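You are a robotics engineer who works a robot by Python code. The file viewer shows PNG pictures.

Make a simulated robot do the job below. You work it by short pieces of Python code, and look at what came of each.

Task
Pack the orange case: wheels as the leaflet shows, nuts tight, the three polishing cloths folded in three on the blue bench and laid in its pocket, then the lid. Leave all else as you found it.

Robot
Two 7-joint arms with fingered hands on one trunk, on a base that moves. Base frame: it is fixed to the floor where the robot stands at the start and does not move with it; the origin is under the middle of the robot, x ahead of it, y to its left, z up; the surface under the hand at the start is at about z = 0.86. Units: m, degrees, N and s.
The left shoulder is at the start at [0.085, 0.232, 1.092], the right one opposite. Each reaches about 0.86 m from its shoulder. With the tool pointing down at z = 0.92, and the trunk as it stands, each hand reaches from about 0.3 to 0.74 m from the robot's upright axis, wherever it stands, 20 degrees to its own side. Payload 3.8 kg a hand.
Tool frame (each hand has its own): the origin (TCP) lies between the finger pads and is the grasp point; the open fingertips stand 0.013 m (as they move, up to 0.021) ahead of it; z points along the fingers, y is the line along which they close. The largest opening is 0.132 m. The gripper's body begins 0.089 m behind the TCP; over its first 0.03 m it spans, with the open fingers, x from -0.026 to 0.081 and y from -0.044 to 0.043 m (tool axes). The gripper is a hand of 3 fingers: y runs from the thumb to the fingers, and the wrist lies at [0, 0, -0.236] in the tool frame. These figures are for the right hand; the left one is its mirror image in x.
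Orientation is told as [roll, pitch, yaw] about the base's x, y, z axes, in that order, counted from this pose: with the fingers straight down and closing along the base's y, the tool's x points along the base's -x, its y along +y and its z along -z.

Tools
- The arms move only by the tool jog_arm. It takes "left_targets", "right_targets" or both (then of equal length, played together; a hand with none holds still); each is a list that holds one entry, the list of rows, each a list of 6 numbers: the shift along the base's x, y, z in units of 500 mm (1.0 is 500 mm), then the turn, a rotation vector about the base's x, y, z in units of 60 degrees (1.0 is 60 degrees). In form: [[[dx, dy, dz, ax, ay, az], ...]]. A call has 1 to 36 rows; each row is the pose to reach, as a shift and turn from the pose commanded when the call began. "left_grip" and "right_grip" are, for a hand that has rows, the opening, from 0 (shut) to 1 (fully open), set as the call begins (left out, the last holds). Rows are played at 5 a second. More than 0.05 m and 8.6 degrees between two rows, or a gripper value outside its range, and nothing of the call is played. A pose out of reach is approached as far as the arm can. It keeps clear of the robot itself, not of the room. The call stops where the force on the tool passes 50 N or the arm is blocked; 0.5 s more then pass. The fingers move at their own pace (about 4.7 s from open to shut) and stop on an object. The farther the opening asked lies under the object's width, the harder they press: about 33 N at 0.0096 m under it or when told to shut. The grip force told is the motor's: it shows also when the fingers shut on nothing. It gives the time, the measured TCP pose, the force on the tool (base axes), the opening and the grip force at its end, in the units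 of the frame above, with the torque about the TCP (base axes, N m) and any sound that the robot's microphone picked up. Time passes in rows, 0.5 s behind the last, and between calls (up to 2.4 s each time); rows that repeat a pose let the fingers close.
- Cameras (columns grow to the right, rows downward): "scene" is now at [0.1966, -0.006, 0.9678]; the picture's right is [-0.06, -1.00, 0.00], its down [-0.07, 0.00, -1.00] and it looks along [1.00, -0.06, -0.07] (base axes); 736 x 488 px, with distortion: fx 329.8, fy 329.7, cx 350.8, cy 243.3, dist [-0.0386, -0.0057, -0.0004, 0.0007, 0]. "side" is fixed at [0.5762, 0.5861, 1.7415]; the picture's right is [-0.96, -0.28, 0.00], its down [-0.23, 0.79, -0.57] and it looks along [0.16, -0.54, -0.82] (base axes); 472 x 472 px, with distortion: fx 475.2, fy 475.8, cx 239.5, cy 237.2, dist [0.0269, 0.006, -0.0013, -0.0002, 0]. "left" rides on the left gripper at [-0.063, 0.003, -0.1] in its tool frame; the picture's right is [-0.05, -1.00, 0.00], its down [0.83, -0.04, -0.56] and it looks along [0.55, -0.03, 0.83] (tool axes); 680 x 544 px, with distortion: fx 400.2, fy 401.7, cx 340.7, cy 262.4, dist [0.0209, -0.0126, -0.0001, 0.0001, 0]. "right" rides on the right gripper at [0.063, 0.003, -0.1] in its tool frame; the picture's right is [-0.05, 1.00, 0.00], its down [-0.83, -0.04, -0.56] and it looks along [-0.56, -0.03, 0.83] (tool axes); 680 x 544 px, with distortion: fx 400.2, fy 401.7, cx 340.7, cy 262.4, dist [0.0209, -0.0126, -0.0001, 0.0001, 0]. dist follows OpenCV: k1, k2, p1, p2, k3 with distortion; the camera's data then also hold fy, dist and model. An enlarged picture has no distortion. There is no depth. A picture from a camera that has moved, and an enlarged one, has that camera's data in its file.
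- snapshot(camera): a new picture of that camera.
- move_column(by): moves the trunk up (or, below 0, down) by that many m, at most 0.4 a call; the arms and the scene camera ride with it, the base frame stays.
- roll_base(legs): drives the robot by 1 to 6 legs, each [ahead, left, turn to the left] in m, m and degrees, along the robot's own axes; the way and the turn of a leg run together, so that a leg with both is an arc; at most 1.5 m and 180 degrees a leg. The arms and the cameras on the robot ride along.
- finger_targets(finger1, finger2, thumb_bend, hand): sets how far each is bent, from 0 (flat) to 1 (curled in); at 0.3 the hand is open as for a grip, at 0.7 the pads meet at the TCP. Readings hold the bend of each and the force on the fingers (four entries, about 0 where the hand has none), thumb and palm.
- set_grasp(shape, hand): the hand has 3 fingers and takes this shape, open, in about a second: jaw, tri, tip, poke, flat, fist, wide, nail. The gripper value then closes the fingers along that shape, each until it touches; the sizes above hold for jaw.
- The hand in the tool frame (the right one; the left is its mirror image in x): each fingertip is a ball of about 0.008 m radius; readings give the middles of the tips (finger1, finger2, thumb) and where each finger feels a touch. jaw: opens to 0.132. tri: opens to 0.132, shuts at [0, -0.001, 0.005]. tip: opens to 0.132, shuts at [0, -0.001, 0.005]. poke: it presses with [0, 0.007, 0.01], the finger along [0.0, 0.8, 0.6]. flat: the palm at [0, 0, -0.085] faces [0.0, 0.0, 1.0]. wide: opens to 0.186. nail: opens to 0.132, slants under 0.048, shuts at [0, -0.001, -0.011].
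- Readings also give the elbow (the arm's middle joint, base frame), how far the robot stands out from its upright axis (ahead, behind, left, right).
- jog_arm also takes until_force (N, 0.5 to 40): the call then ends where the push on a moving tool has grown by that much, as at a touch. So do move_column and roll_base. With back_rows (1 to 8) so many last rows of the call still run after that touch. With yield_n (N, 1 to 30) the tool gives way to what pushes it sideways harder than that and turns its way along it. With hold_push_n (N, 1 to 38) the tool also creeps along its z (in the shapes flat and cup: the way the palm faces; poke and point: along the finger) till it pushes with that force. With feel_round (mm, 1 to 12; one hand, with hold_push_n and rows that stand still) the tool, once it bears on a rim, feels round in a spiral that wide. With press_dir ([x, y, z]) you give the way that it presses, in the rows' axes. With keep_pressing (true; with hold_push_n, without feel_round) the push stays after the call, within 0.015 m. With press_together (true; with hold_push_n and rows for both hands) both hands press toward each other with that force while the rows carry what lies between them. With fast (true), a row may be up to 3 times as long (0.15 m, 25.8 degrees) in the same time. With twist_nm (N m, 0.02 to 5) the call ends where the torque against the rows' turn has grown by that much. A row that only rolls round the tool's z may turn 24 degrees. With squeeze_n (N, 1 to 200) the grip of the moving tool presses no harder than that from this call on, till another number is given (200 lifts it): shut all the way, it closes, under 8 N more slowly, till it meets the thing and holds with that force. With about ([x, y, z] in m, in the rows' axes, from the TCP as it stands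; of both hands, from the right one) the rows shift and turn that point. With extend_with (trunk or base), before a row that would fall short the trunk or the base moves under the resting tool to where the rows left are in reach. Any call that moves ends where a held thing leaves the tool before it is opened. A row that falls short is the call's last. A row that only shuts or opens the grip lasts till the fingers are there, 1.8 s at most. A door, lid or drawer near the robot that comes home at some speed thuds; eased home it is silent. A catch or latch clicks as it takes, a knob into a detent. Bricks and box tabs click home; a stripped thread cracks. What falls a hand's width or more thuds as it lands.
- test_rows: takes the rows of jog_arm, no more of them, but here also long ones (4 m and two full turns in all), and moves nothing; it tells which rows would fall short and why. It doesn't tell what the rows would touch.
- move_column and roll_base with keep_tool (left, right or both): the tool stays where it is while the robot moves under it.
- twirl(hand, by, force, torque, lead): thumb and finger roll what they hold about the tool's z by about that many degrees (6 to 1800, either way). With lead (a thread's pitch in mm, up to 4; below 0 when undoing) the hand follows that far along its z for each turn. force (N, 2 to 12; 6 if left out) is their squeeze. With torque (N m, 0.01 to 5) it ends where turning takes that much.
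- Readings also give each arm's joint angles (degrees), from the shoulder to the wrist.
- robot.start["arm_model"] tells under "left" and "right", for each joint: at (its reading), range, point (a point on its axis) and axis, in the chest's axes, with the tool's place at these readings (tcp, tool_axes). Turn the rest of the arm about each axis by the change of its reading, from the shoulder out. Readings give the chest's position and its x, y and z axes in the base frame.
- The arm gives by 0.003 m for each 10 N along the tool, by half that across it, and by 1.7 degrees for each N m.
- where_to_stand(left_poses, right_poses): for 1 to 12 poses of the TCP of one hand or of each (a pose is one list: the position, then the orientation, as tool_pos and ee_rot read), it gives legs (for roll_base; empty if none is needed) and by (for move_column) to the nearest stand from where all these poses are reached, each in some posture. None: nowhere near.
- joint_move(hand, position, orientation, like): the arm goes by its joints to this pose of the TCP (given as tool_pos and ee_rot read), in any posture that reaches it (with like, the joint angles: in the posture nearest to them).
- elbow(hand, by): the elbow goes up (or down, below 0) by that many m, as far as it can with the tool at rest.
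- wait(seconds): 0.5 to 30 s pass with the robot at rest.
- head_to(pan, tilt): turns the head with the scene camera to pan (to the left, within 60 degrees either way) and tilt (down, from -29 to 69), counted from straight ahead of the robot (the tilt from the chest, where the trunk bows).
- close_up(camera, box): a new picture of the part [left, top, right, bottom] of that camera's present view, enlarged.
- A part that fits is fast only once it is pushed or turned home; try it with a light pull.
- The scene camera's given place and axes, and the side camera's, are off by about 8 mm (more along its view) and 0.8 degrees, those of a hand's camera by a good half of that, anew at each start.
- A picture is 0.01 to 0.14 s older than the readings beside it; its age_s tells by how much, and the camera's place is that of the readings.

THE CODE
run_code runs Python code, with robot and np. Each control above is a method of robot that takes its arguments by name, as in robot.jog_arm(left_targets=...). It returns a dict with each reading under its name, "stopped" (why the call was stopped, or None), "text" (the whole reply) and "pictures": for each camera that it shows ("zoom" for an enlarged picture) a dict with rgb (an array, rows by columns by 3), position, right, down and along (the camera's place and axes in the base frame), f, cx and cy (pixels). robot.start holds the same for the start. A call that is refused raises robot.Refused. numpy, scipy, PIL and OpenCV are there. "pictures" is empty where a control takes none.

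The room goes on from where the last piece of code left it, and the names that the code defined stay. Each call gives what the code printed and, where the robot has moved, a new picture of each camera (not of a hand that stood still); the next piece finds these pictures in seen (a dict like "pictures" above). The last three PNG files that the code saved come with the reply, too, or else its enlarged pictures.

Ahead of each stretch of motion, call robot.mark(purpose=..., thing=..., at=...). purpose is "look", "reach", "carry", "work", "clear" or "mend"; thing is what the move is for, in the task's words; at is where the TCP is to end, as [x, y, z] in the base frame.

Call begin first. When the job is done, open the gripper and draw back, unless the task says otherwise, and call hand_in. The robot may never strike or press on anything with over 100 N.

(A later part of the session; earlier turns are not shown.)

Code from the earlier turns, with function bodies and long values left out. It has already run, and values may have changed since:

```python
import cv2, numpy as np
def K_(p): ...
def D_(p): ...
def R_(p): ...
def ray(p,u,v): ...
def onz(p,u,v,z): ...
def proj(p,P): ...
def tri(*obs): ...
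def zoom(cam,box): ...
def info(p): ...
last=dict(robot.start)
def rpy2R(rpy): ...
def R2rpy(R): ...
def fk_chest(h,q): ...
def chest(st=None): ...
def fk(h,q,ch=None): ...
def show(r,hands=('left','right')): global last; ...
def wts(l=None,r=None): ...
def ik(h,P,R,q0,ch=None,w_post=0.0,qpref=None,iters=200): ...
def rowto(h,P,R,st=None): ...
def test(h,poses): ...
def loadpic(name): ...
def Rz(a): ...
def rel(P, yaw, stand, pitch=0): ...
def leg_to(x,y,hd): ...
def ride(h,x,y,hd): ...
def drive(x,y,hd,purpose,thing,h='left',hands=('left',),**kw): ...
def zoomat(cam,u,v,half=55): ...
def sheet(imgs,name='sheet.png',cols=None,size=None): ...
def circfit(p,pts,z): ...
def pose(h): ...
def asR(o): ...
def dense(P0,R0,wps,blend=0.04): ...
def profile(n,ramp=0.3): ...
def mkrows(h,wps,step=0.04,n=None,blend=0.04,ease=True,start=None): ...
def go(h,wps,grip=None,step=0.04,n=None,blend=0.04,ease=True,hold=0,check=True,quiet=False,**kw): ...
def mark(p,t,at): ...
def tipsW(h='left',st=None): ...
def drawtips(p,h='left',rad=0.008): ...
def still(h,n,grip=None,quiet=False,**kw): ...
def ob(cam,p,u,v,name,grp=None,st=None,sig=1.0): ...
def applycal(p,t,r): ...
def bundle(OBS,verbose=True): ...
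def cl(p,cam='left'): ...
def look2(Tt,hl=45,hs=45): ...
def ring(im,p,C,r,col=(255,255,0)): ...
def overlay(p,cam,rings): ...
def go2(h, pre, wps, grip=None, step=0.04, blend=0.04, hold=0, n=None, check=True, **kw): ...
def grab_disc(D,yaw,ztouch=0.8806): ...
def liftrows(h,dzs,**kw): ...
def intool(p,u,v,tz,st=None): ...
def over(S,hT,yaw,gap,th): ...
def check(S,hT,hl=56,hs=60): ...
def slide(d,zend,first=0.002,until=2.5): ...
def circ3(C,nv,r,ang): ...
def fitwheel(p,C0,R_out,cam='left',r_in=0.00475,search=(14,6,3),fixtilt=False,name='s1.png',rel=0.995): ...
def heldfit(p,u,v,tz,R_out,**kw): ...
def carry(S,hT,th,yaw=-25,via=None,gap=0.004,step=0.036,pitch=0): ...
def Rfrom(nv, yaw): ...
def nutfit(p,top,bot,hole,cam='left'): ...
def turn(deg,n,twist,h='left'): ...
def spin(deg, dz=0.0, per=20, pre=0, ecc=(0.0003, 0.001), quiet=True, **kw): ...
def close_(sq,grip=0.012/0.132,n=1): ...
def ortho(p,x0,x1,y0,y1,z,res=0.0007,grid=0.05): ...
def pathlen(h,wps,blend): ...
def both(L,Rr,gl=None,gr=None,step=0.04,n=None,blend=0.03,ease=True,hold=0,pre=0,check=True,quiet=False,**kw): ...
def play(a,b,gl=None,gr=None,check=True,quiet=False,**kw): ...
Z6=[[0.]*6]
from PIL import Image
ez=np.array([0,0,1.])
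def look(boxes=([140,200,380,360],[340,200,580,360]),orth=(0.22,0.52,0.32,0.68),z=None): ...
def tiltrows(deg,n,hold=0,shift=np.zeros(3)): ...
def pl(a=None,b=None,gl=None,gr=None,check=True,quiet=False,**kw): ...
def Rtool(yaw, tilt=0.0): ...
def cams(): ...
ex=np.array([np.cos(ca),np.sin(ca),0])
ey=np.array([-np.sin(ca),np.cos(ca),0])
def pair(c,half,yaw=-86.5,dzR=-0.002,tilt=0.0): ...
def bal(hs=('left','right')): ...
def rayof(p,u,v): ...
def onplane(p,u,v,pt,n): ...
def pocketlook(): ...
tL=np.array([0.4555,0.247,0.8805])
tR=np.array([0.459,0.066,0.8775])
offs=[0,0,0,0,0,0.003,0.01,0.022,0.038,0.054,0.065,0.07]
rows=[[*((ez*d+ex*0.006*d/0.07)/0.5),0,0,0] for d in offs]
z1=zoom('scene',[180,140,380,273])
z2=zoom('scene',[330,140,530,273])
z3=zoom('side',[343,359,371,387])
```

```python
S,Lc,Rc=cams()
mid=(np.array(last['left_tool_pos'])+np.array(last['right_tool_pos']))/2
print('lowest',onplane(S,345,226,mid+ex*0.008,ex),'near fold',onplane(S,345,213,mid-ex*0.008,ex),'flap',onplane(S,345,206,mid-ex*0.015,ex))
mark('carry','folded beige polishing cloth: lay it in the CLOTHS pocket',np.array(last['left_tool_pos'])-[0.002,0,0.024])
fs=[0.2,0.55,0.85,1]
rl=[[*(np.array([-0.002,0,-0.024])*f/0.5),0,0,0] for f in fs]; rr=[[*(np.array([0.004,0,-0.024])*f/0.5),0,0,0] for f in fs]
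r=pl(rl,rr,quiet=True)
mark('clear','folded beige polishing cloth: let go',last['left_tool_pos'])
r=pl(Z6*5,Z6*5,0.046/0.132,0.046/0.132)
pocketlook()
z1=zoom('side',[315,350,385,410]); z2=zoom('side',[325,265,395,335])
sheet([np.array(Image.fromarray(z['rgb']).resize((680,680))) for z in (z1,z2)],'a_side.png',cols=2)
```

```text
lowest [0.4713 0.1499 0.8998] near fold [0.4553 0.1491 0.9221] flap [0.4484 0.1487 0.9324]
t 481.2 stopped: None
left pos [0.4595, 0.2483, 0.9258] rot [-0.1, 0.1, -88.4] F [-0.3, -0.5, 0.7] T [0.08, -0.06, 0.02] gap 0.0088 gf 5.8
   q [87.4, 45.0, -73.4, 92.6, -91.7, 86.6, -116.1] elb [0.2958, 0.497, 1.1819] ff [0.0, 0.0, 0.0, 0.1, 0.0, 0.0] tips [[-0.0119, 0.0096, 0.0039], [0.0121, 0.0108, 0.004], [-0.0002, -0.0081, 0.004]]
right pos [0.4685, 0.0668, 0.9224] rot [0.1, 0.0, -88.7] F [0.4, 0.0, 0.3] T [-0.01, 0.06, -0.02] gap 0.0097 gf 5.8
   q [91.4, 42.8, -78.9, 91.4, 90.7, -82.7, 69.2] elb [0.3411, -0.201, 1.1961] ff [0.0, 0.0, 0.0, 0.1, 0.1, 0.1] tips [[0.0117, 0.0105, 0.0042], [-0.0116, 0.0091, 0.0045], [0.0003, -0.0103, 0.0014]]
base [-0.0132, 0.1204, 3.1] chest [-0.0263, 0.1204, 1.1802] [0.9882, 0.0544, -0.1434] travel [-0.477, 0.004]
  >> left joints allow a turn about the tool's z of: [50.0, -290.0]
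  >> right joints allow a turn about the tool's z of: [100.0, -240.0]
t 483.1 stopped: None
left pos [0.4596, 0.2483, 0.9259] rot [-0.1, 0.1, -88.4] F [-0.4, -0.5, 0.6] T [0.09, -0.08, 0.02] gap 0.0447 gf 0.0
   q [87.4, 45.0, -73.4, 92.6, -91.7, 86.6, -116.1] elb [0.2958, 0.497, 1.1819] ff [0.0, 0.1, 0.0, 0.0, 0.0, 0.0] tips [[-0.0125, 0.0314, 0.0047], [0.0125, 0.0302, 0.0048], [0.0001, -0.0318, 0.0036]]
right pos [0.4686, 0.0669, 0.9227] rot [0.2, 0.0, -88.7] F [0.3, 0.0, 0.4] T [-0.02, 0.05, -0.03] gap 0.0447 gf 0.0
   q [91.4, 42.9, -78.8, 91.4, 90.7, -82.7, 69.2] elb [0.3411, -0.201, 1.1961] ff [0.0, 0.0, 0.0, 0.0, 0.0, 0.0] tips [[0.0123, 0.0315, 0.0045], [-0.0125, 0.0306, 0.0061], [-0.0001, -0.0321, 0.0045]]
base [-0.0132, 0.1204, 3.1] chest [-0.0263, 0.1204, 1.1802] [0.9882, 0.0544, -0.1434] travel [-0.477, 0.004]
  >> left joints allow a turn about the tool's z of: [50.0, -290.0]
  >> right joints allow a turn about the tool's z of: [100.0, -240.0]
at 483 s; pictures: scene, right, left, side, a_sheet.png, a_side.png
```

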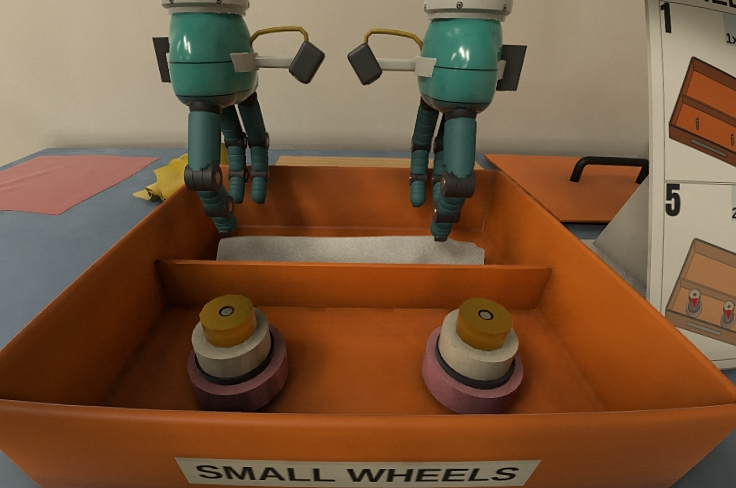

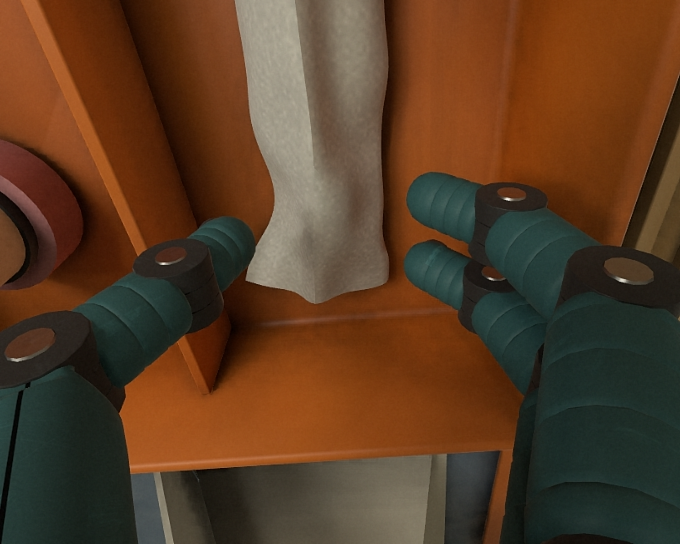

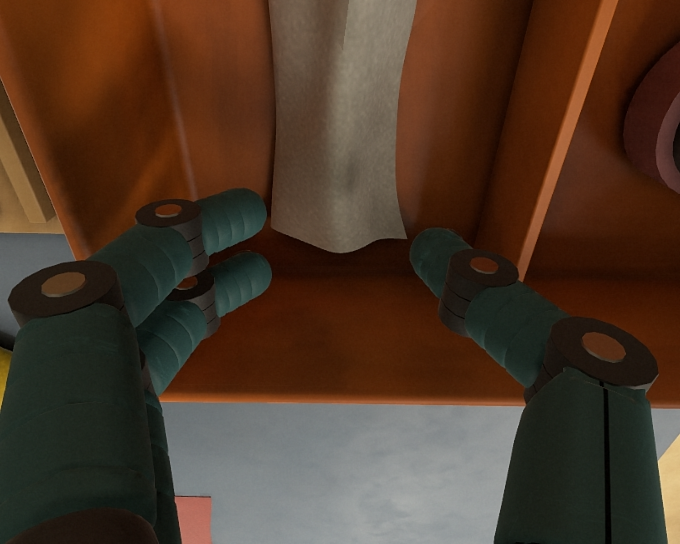

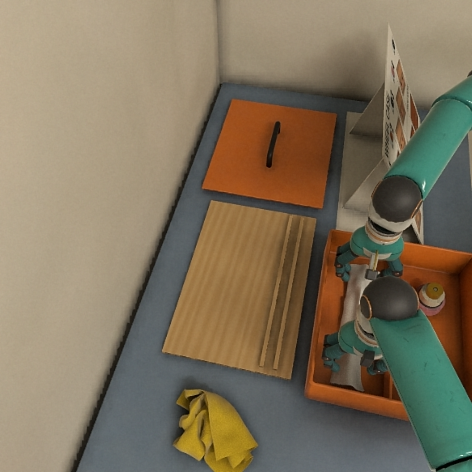

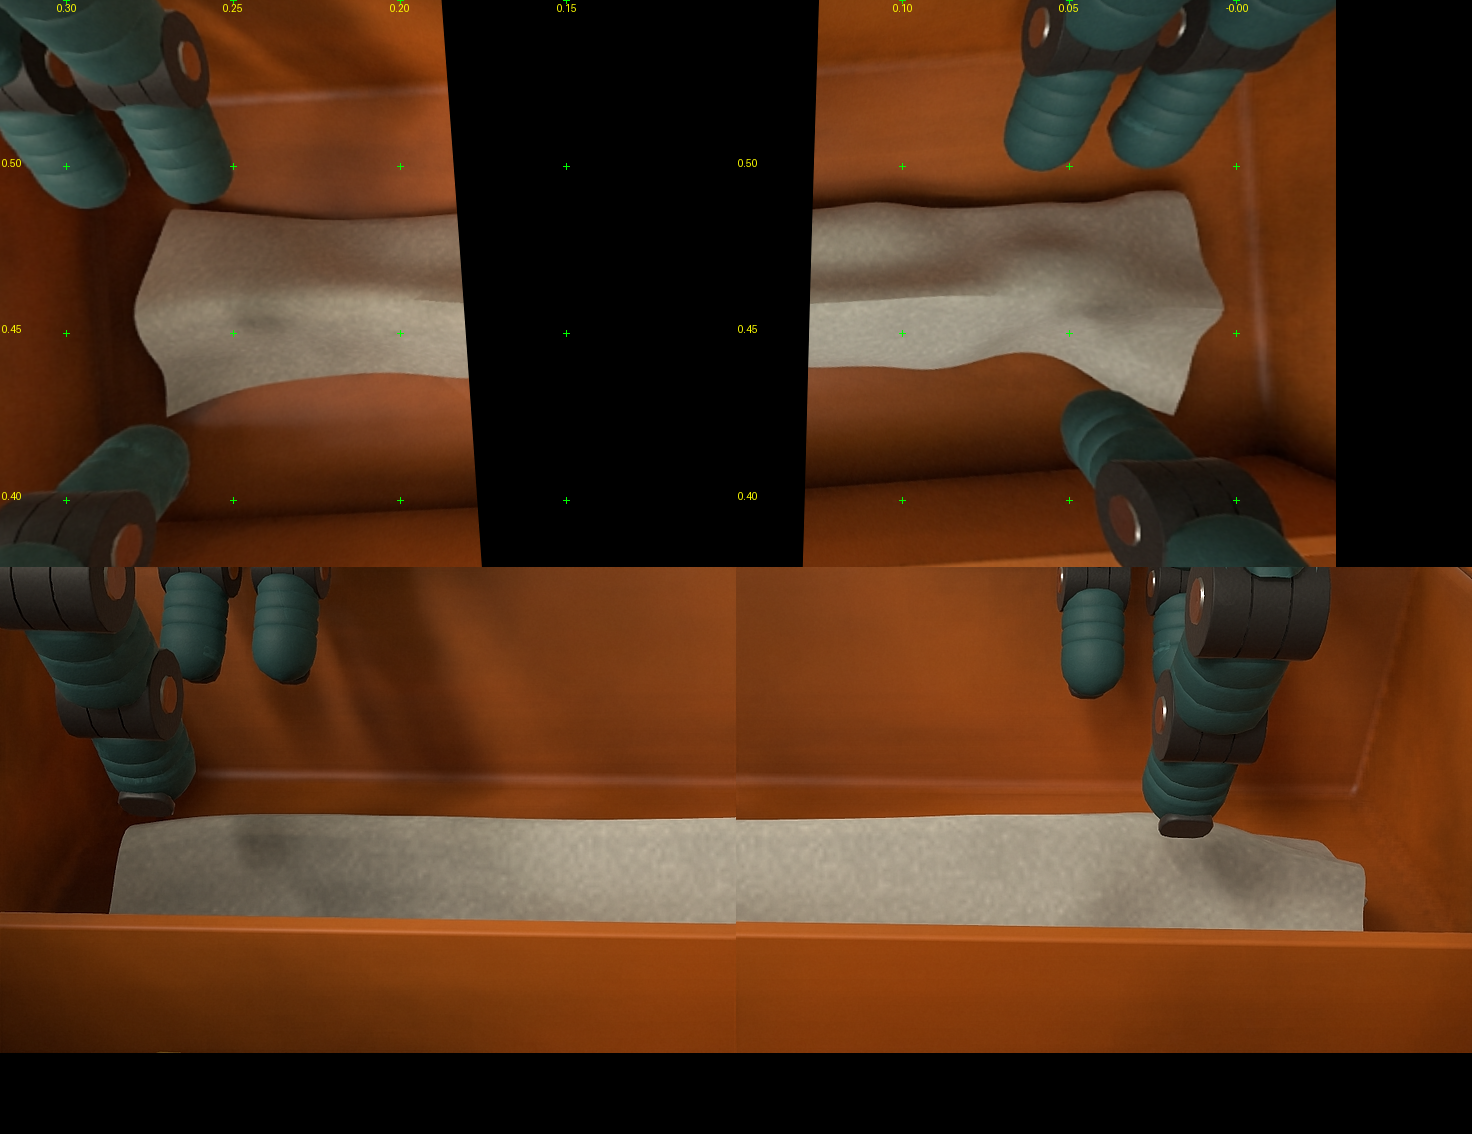

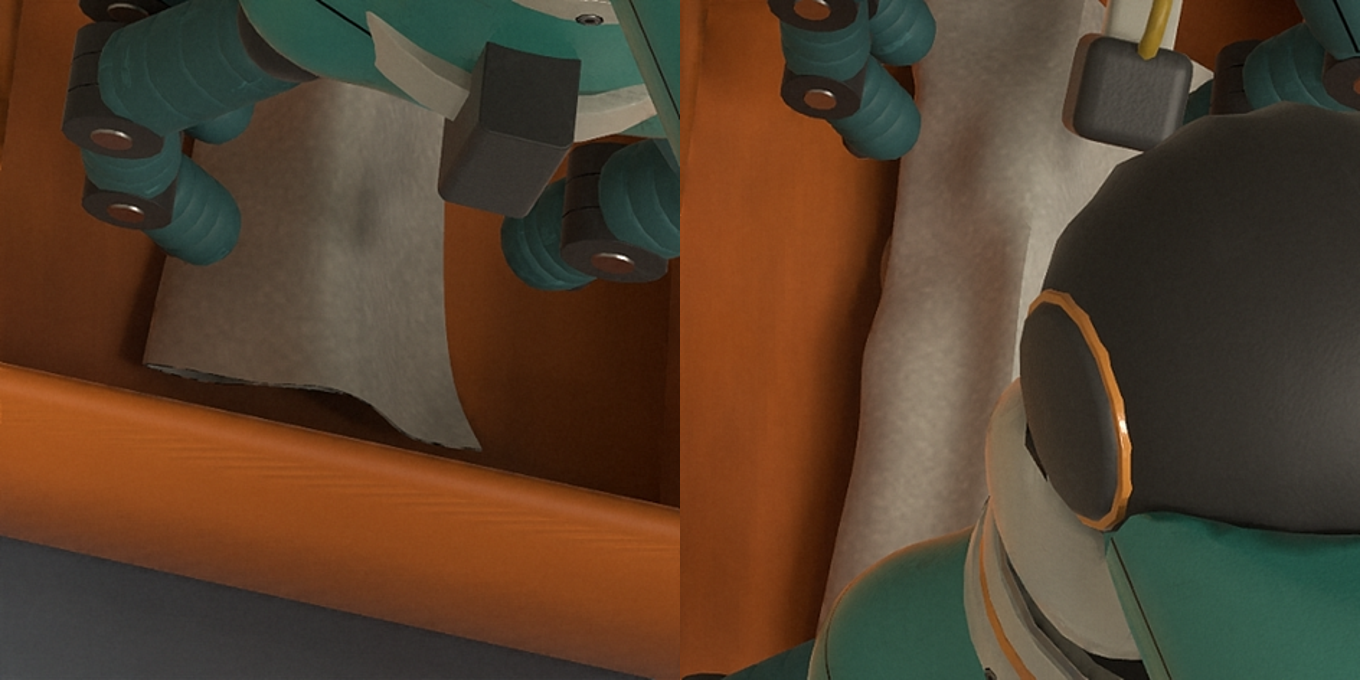

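```python
pL=np.array(last['left_tool_pos']); pR=np.array(last['right_tool_pos'])
tL=np.array([0.4595,0.232,0.905]); tR=np.array([0.4615,0.054,0.902])
mark('mend','folded beige polishing cloth: press its crest flat',tL-[0,0,0.025])
fs=[0.1,0.25,0.45,0.65,0.8,0.9,0.97,1]
rl=[[*((tL-pL)*[f,f,f*f]/0.5),0,0,0] for f in fs]; rr=[[*((tR-pR)*[f,f,f*f]/0.5),0,0,0] for f in fs]
for d in (0.004,0.008,0.012,0.016,0.019):
    rl.append([*((tL-pL-ez*d)/0.5),0,0,0]); rr.append([*((tR-pR-ez*d)/0.5),0,0,0])
r=pl(rl,rr,0.004/0.132,0.004/0.132)
pocketlook()
```

```text
t 486.1 stopped: None
left pos [0.459, 0.2314, 0.8861] rot [-0.1, 0.0, -88.4] F [-0.1, -0.2, 1.0] T [0.03, -0.04, 0.02] gap 0.0045 gf 0.1
   q [85.0, 41.2, -75.5, 90.4, -95.1, 83.5, -115.0] elb [0.3009, 0.482, 1.1589] ff [0.0, 0.1, 0.0, 0.0, 0.1, 0.0] tips [[-0.0124, 0.01, 0.0051], [0.0124, 0.0099, 0.0048], [0.0, -0.0103, 0.0042]]
right pos [0.4621, 0.0545, 0.8844] rot [0.2, 0.1, -88.7] F [0.6, 0.3, 2.6] T [-0.04, 0.0, -0.02] gap 0.004 gf 0.1
   q [88.4, 43.9, -81.6, 93.4, 87.9, -78.6, 69.6] elb [0.3381, -0.2119, 1.1801] ff [0.1, 0.1, 0.0, 0.1, 0.1, 0.1] tips [[0.0121, 0.0098, 0.0046], [-0.012, 0.0102, 0.0047], [0.0001, -0.0112, 0.0036]]
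base [-0.0132, 0.1204, 3.1] chest [-0.026, 0.1203, 1.1798] [0.9879, 0.0544, -0.1455] travel [-0.477, 0.004]
  >> left joints allow a turn about the tool's z of: [50.0, -290.0]
  >> right joints allow a turn about the tool's z of: [100.0, -240.0]
at 486 s; pictures: scene, right, left, side, a_sheet.png
```

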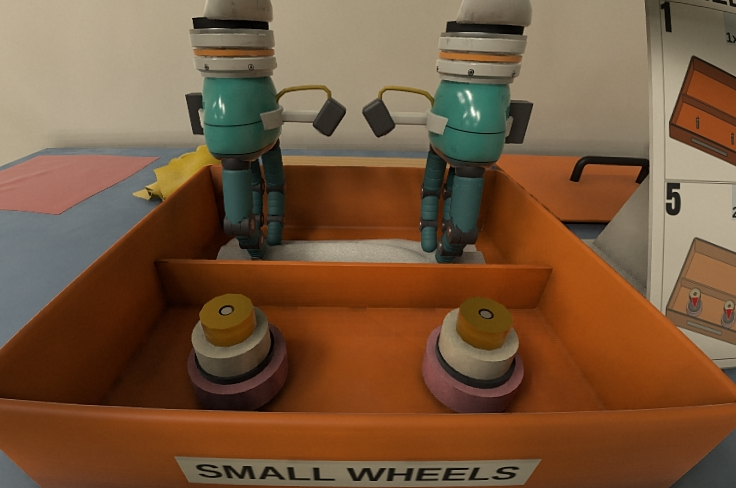

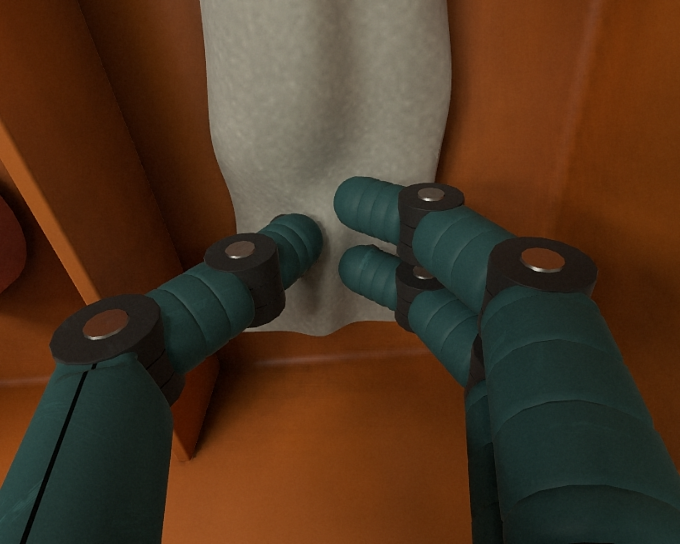

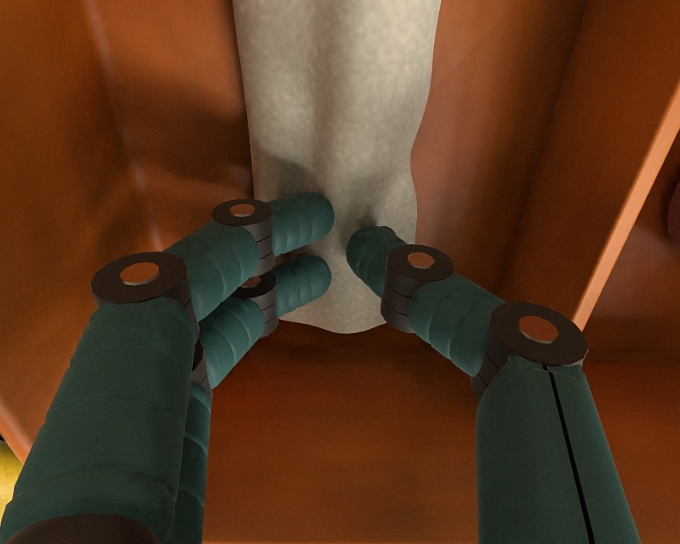

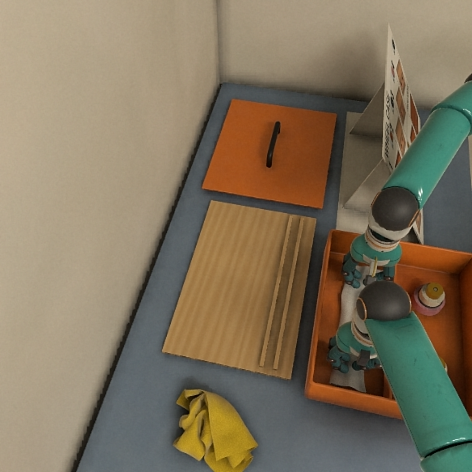

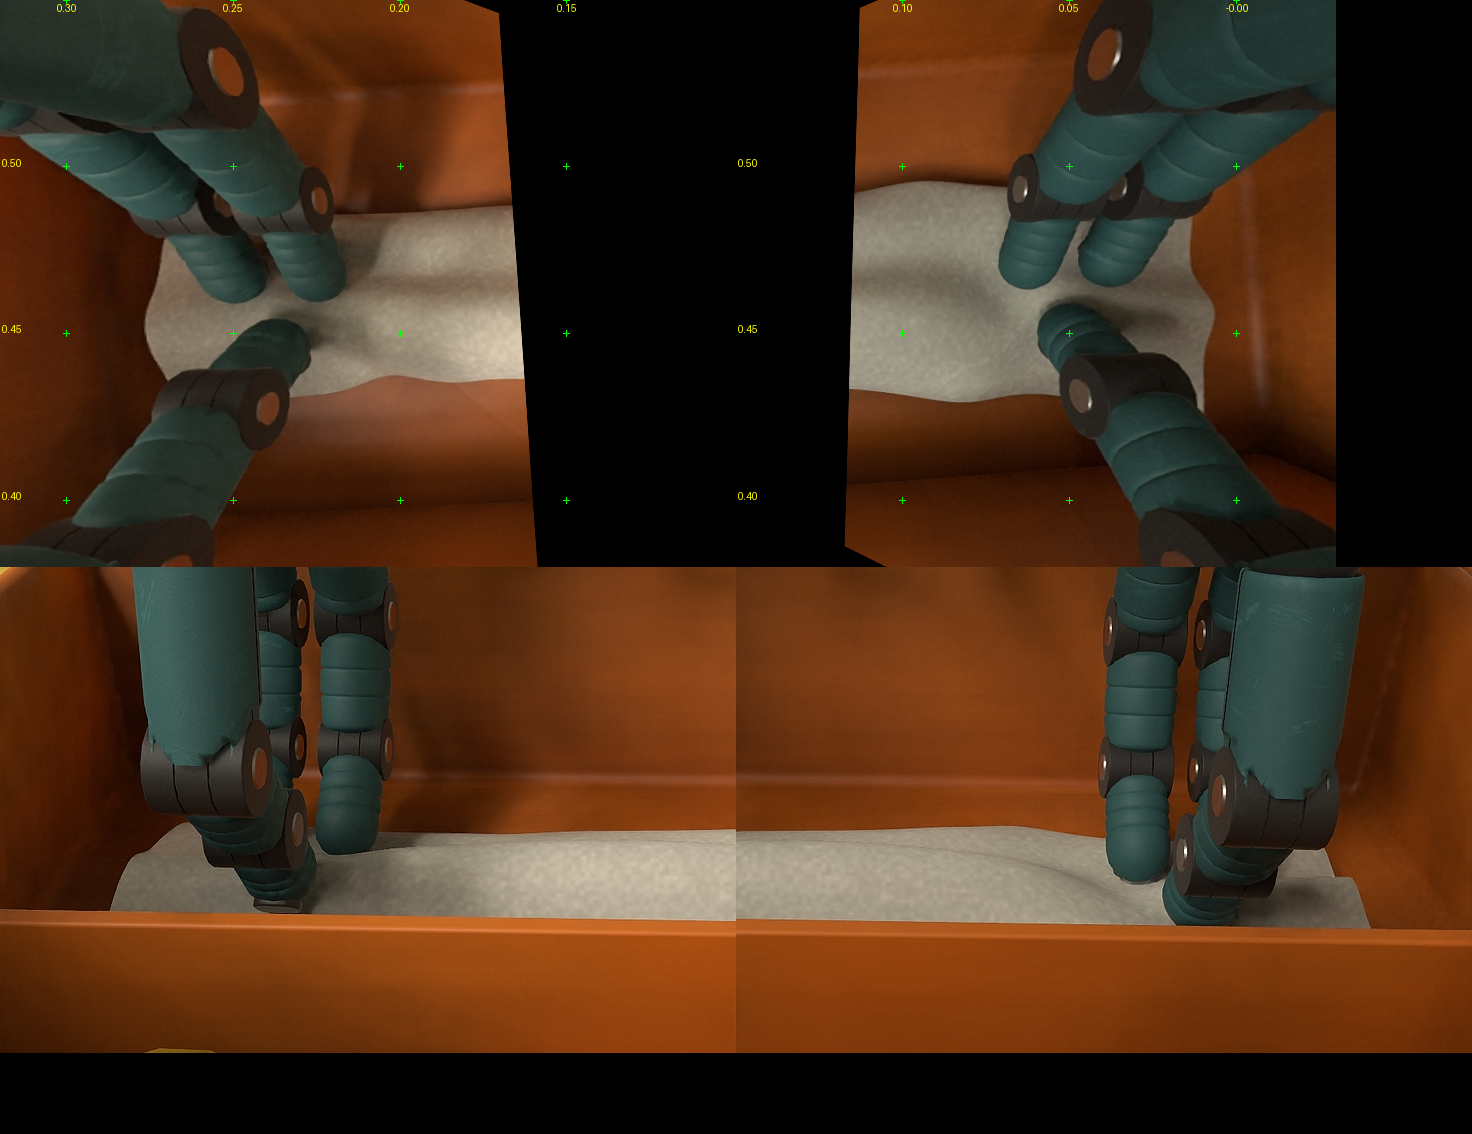

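```python
rows=[[0,0,-d/0.5,0,0,0] for d in (0.002,0.004,0.005,0.005,0.005,0.005,0.005,0.005)]
r=pl(rows,rows,hold_push_n=7)
pocketlook()
z1=zoom('side',[315,350,385,410]); z2=zoom('side',[325,265,395,335])
sheet([np.array(Image.fromarray(z['rgb']).resize((680,680))) for z in (z1,z2)],'a_side.png',cols=2)
```

```text
t 488.2 stopped: None
left pos [0.4593, 0.2311, 0.8801] rot [0.0, 0.0, -88.4] F [-0.2, 0.3, 6.7] T [0.03, -0.09, 0.03] gap 0.0025 gf 0.1
   q [84.5, 40.9, -75.8, 90.1, -95.7, 82.9, -115.0] elb [0.301, 0.4821, 1.1562] ff [0.1, 0.0, 0.1, 0.0, 0.1, 0.0] tips [[-0.0123, 0.0088, 0.0061], [0.0125, 0.0092, 0.0049], [0.0, -0.0103, 0.0042]]
right pos [0.4616, 0.0544, 0.8805] rot [0.3, 0.2, -88.7] F [0.0, 0.3, 5.9] T [-0.02, -0.01, -0.01] gap 0.005 gf 0.0
   q [88.0, 43.8, -81.7, 93.3, 87.5, -78.3, 69.6] elb [0.3379, -0.2122, 1.1769] ff [0.0, 0.0, 0.0, 0.0, 0.0, 0.0] tips [[0.0121, 0.0098, 0.0046], [-0.012, 0.0102, 0.0047], [0.0001, -0.0112, 0.0035]]
base [-0.0132, 0.1204, 3.1] chest [-0.0265, 0.1203, 1.1797] [0.9879, 0.0544, -0.1454] travel [-0.477, 0.004]
  >> left joints allow a turn about the tool's z of: [50.0, -290.0]
  >> right joints allow a turn about the tool's z of: [100.0, -240.0]
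at 488 s; pictures: scene, right, left, side, a_sheet.png, a_side.png
```

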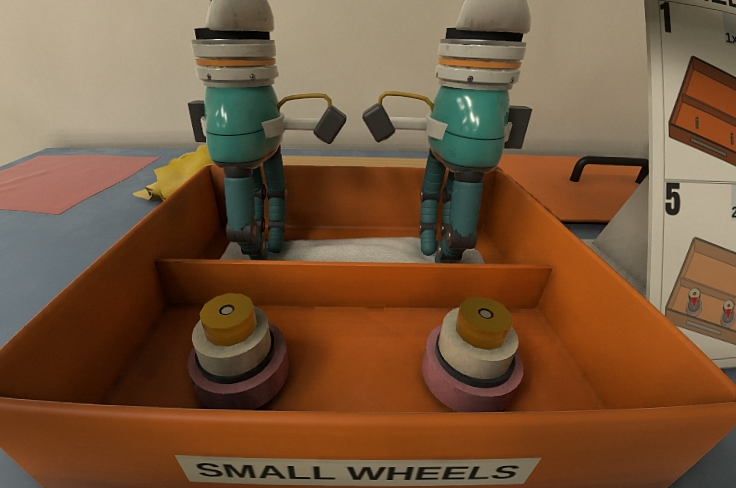

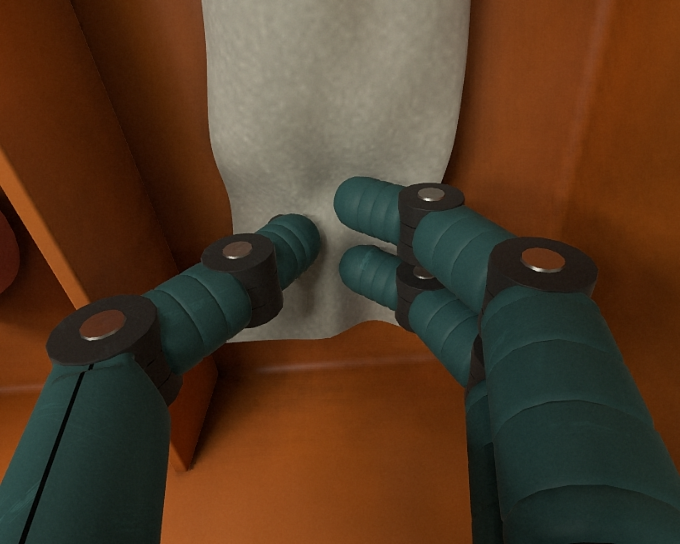

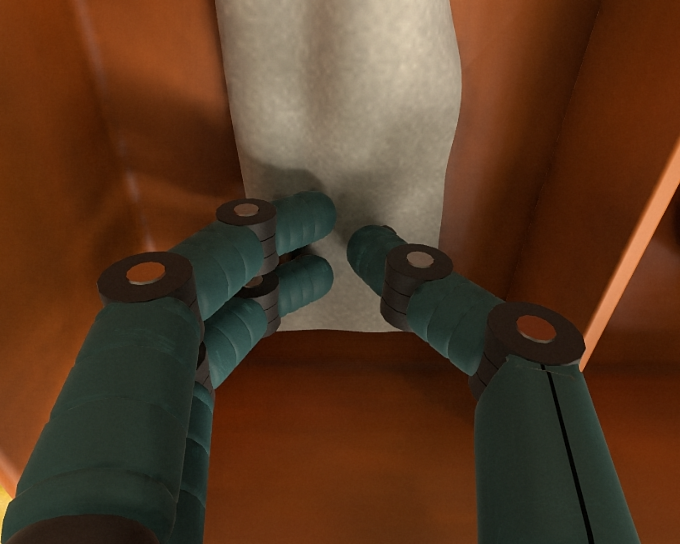

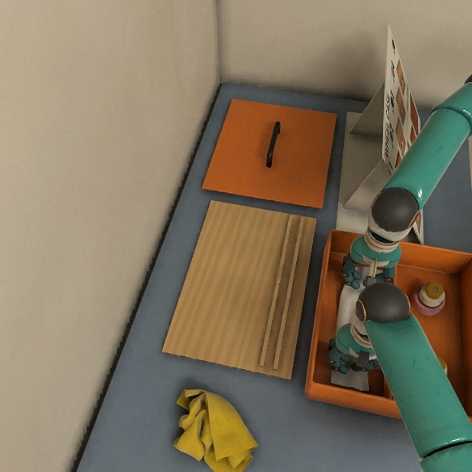

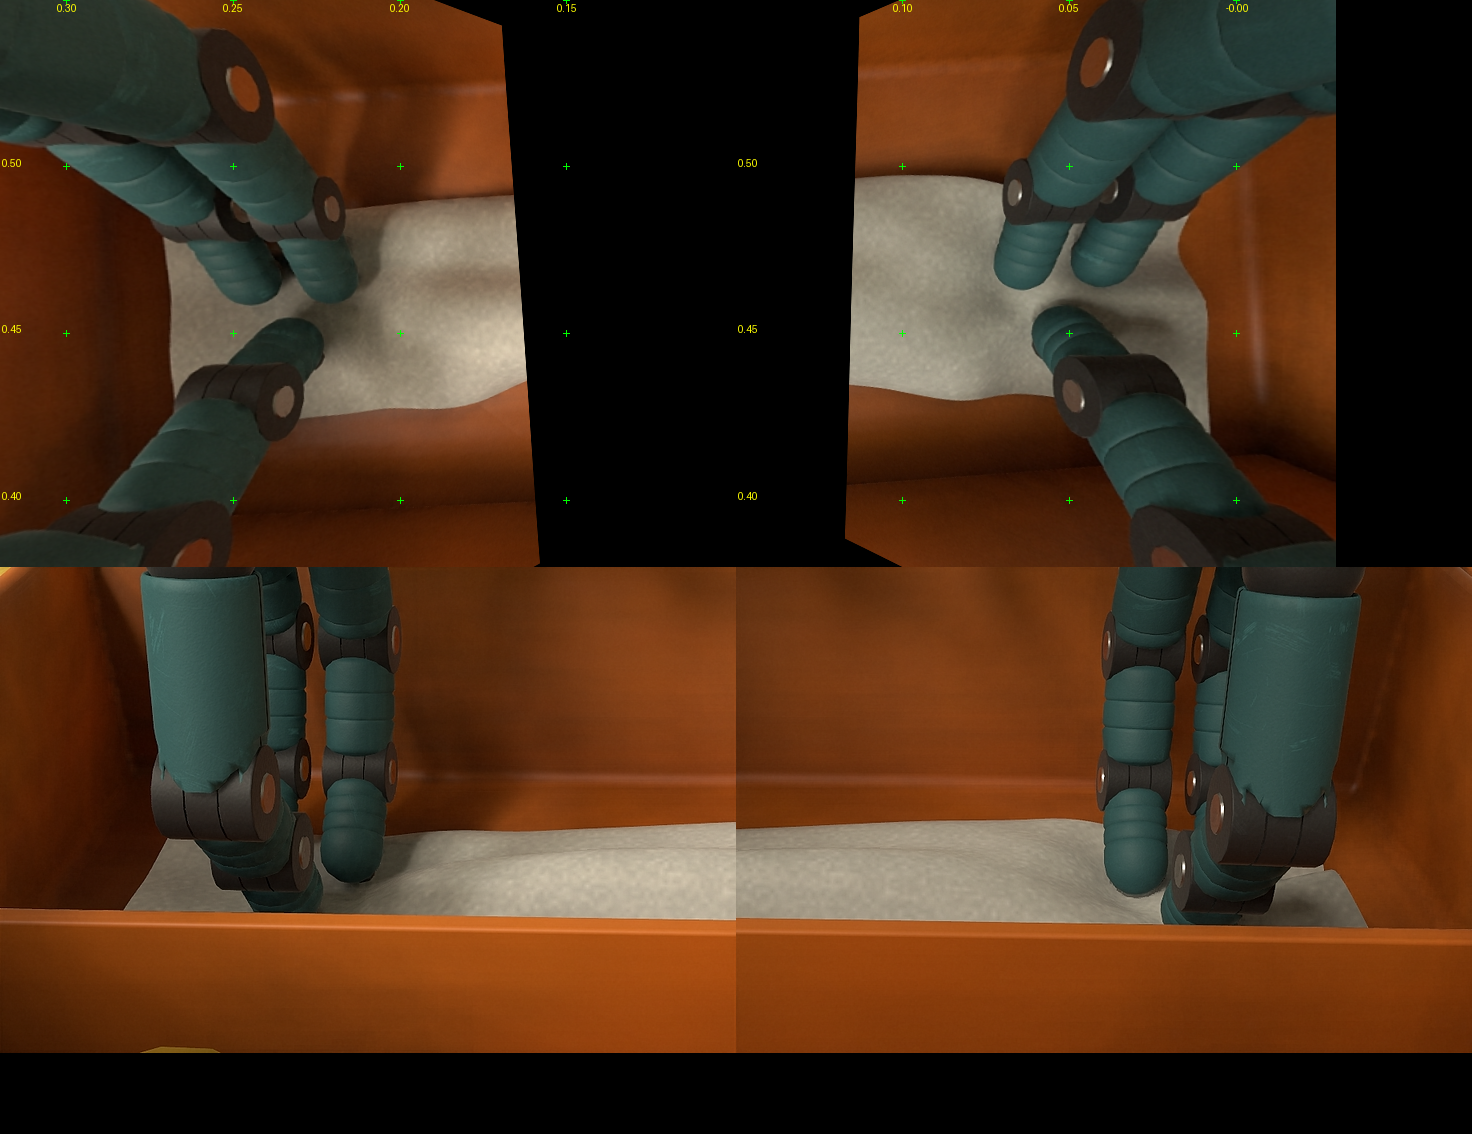

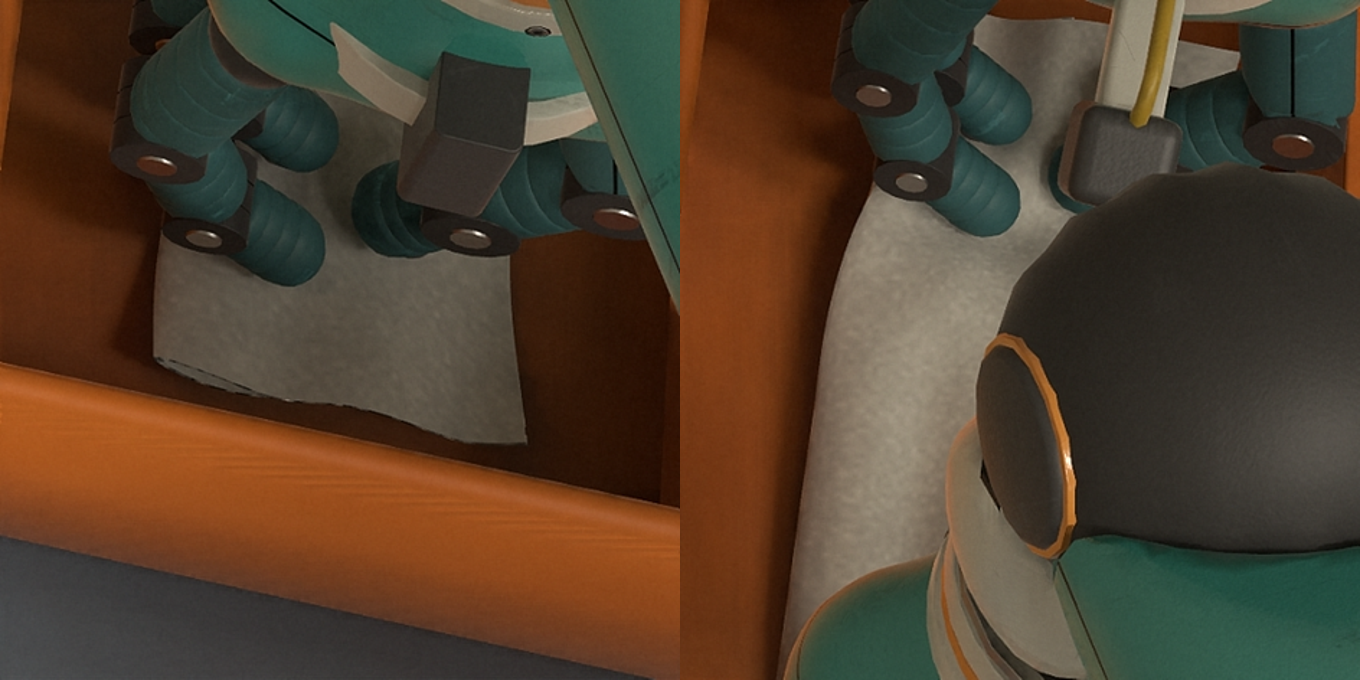

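```python
mark('mend','folded beige polishing cloth: take it out again to straighten the layers',np.array(last['left_tool_pos'])+[0,0.008,0.025])
prof=[(0.003,0),(0.008,0),(0.015,0.1),(0.021,0.4),(0.024,0.75),(0.025,1)]
rl=[[*(np.array([0,0.008*f,d])/0.5),0,0,0] for d,f in prof]; rr=[[*(np.array([0.002*f,0.003*f,d])/0.5),0,0,0] for d,f in prof]
r=pl(rl[:2],rr[:2],quiet=True)
rl=[[*(np.array([0,0.008*f,d-0.008])/0.5),0,0,0] for d,f in prof[2:]]; rr=[[*(np.array([0.002*f,0.003*f,d-0.008])/0.5),0,0,0] for d,f in prof[2:]]
r=pl(rl,rr,0.04/0.132,0.04/0.132)
pocketlook()
```

```text
t 489.6 stopped: None
left pos [0.4597, 0.232, 0.8862] rot [-0.1, 0.0, -88.4] F [-0.3, -0.4, 0.4] T [0.07, -0.06, 0.02] gap 0.0045 gf 0.0
   q [85.0, 41.2, -75.5, 90.4, -95.1, 83.5, -115.0] elb [0.3012, 0.4821, 1.159] ff [0.0, 0.0, 0.0, 0.0, 0.1, 0.0] tips [[-0.0117, 0.0104, 0.0065], [0.012, 0.0098, 0.0051], [0.0, -0.0103, 0.0042]]
right pos [0.4614, 0.054, 0.8863] rot [0.2, 0.0, -88.7] F [0.1, 0.2, 0.3] T [-0.04, 0.02, -0.03] gap 0.0025 gf 0.1
   q [88.5, 44.1, -81.3, 93.6, 87.9, -78.9, 69.7] elb [0.3379, -0.2129, 1.1801] ff [0.1, 0.1, 0.0, 0.0, 0.0, 0.1] tips [[0.0116, 0.0113, 0.0066], [-0.0117, 0.0095, 0.0061], [-0.0002, -0.0108, 0.0038]]
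base [-0.0132, 0.1204, 3.1] chest [-0.0258, 0.1203, 1.1798] [0.9878, 0.0544, -0.1459] travel [-0.477, 0.004]
  >> left joints allow a turn about the tool's z of: [50.0, -290.0]
  >> right joints allow a turn about the tool's z of: [100.0, -240.0]
t 491.4 stopped: None
left pos [0.4592, 0.2391, 0.9027] rot [-0.1, 0.0, -88.4] F [-0.3, -0.5, 0.2] T [0.09, -0.06, 0.01] gap 0.0405 gf 0.0
   q [86.0, 43.0, -74.5, 91.7, -93.7, 84.8, -115.4] elb [0.299, 0.49, 1.1682] ff [0.0, 0.0, 0.0, 0.1, 0.0, 0.0] tips [[-0.0118, 0.0277, 0.0048], [0.0125, 0.0281, 0.0047], [0.0008, -0.0279, 0.0036]]
right pos [0.4634, 0.057, 0.9034] rot [0.2, 0.0, -88.7] F [0.2, 0.0, 0.2] T [-0.01, 0.03, -0.02] gap 0.0377 gf 0.1
   q [89.9, 44.2, -80.2, 93.4, 89.3, -80.6, 69.6] elb [0.3391, -0.2111, 1.189] ff [0.0, 0.1, 0.0, 0.1, 0.0, 0.0] tips [[0.0127, 0.0282, 0.0061], [-0.0124, 0.028, 0.0057], [-0.0002, -0.0289, 0.0034]]
base [-0.0132, 0.1204, 3.1] chest [-0.0258, 0.1203, 1.1798] [0.9878, 0.0544, -0.1459] travel [-0.477, 0.004]
  >> left joints allow a turn about the tool's z of: [50.0, -290.0]
  >> right joints allow a turn about the tool's z of: [100.0, -240.0]
at 491 s; pictures: scene, right, left, side, a_sheet.png
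```

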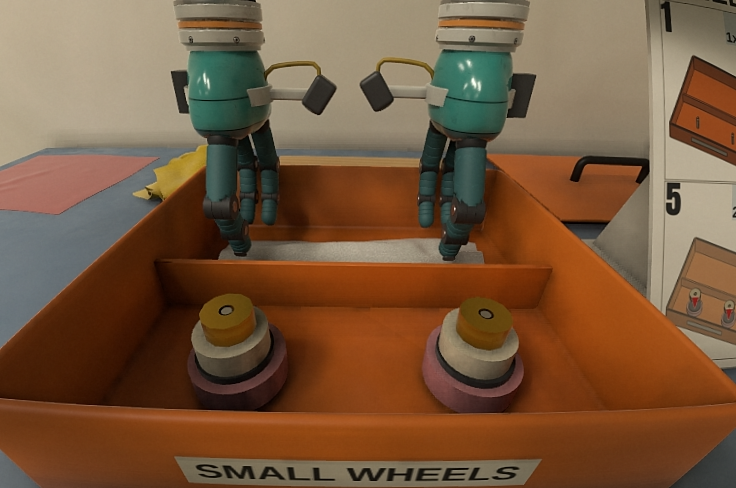

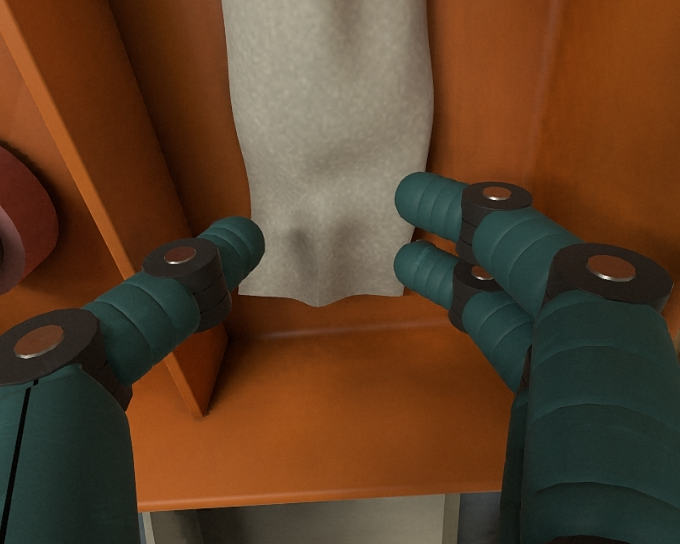

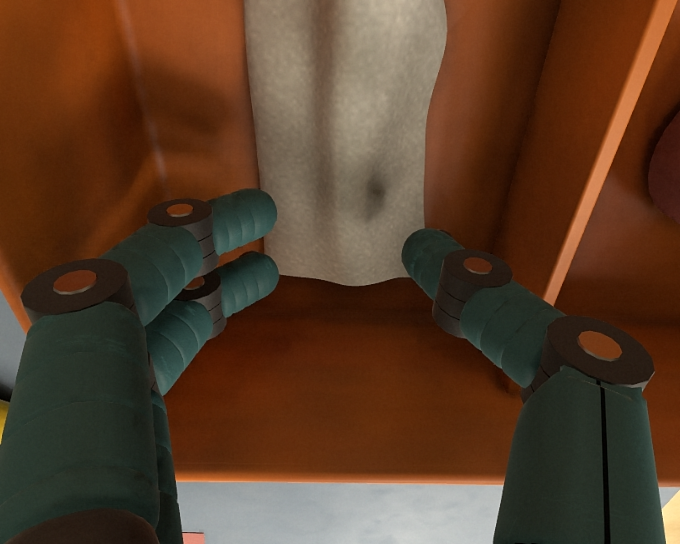

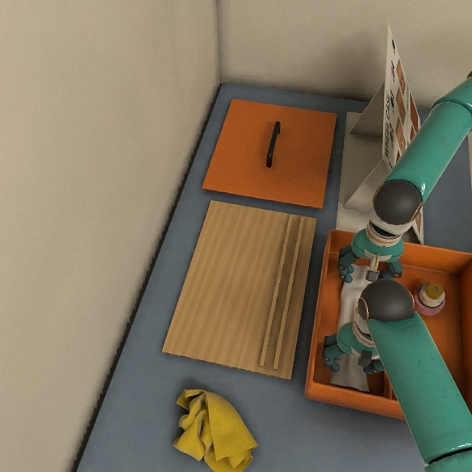

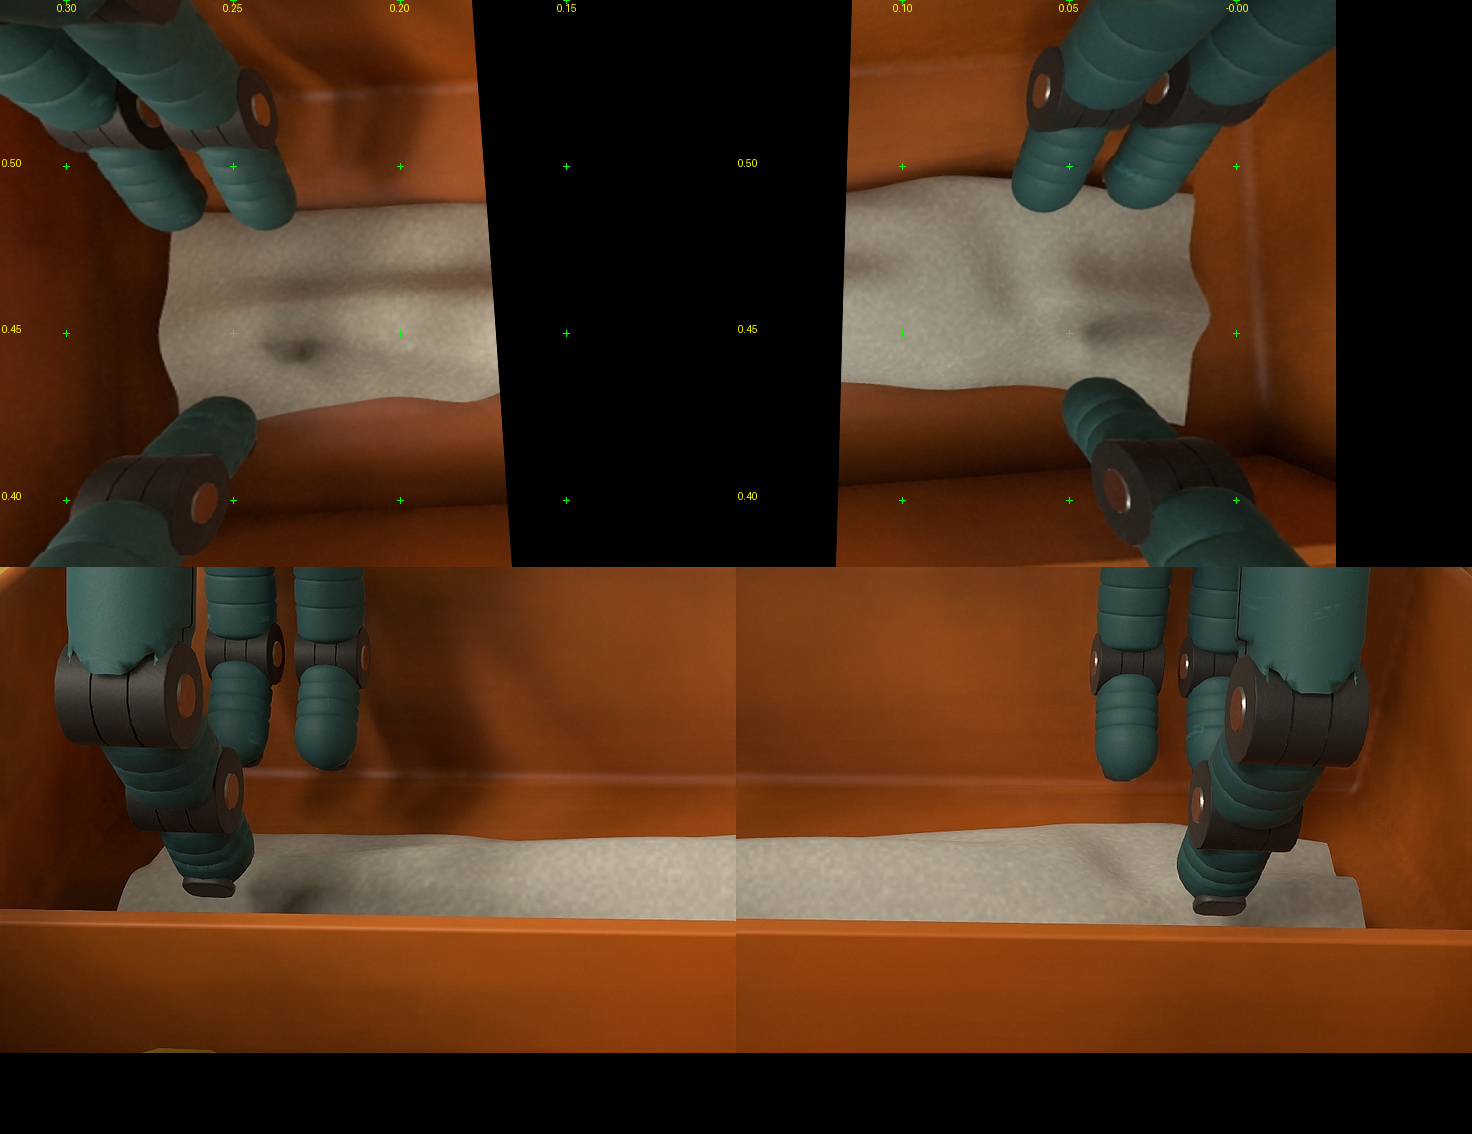

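```python
pL=np.array(last['left_tool_pos']); pR=np.array(last['right_tool_pos'])
tL=np.array([0.456,0.239,0.8805]); tR=np.array([0.4635,0.057,0.8785])
fs=[0.2,0.5,0.8,0.95,1]
rl=[[*((tL-pL)*[min(1,f*2),1,f]/0.5),*(ey*(-1.0*f)/60)] for f in fs]; rr=[[*((tR-pR)*[min(1,f*2),1,f]/0.5),*(ey*(-1.5*f)/60)] for f in fs]
F0={h:np.array(last[h+'_wrist_force']) for h in ('left','right')}; T0={h:np.array(last[h+'_torque']) for h in ('left','right')}
r=pl(rl,rr,quiet=True); bal()
r=pl(Z6*9,Z6*9,0,0,squeeze_n=7)
pocketlook()
```

```text
t 492.7 stopped: None
left pos [0.4559, 0.2398, 0.8811] rot [0.8, 0.0, -88.7] F [-0.3, -0.5, 0.7] T [0.08, -0.07, 0.01] gap 0.0405 gf 0.1
   q [84.1, 42.8, -75.8, 92.7, -96.4, 82.5, -114.6] elb [0.297, 0.4919, 1.1581] ff [0.0, 0.0, 0.0, 0.0, 0.1, 0.0] tips [[-0.0118, 0.0277, 0.0048], [0.0125, 0.0281, 0.0047], [0.0008, -0.0279, 0.0036]]
right pos [0.4641, 0.0568, 0.8784] rot [1.3, 0.1, -88.7] F [0.2, 0.1, 0.5] T [-0.02, 0.03, -0.02] gap 0.038 gf 0.1
   q [87.7, 43.4, -81.4, 93.5, 85.9, -78.1, 70.4] elb [0.3379, -0.2109, 1.1751] ff [0.1, 0.0, 0.1, 0.0, 0.0, 0.0] tips [[0.0127, 0.0282, 0.0061], [-0.0124, 0.028, 0.0057], [-0.0002, -0.0289, 0.0034]]
base [-0.0132, 0.1204, 3.1] chest [-0.0258, 0.1203, 1.1798] [0.9878, 0.0544, -0.146] travel [-0.477, 0.004]
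  >> left joints allow a turn about the tool's z of: [50.0, -290.0]
  >> right joints allow a turn about the tool's z of: [100.0, -240.0]
left Fz 0.5 cop along y 0.0195 (half span 0.0278) share fingers 0.85 cop x -0.0204
right Fz 0.3 cop along y -0.0008 (half span 0.0285) share fingers 0.49 cop x -0.0373
t 496.6 stopped: None
left pos [0.4568, 0.2397, 0.883] rot [0.9, 0.0, -88.7] F [1.4, -0.4, 3.7] T [0.08, -0.1, 0.02] gap 0.0 gf 7.6
   q [84.2, 42.8, -75.7, 92.7, -96.4, 82.6, -114.7] elb [0.297, 0.4919, 1.1581] ff [0.1, 0.0, 0.1, 0.0, 0.0, 0.0] tips [[-0.012, 0.0063, 0.0066], [0.0121, 0.0065, 0.0068], [0.0003, -0.0102, 0.006]]
right pos [0.4638, 0.0573, 0.8794] rot [1.3, 0.1, -88.7] F [0.7, 0.6, 2.9] T [0.0, 0.04, -0.03] gap 0.0 gf 7.0
   q [87.7, 43.4, -81.4, 93.6, 86.0, -78.2, 70.4] elb [0.3379, -0.2109, 1.1751] ff [0.0, 0.0, 0.1, 0.0, 0.0, 0.0] tips [[0.0119, 0.0057, 0.0055], [-0.0116, 0.0063, 0.0063], [-0.0004, -0.0123, 0.0049]]
base [-0.0132, 0.1204, 3.1] chest [-0.0259, 0.1203, 1.1798] [0.9878, 0.0544, -0.1458] travel [-0.477, 0.004]
  >> left joints allow a turn about the tool's z of: [50.0, -290.0]
  >> right joints allow a turn about the tool's z of: [100.0, -240.0]
at 497 s; pictures: scene, right, left, side, a_sheet.png
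```

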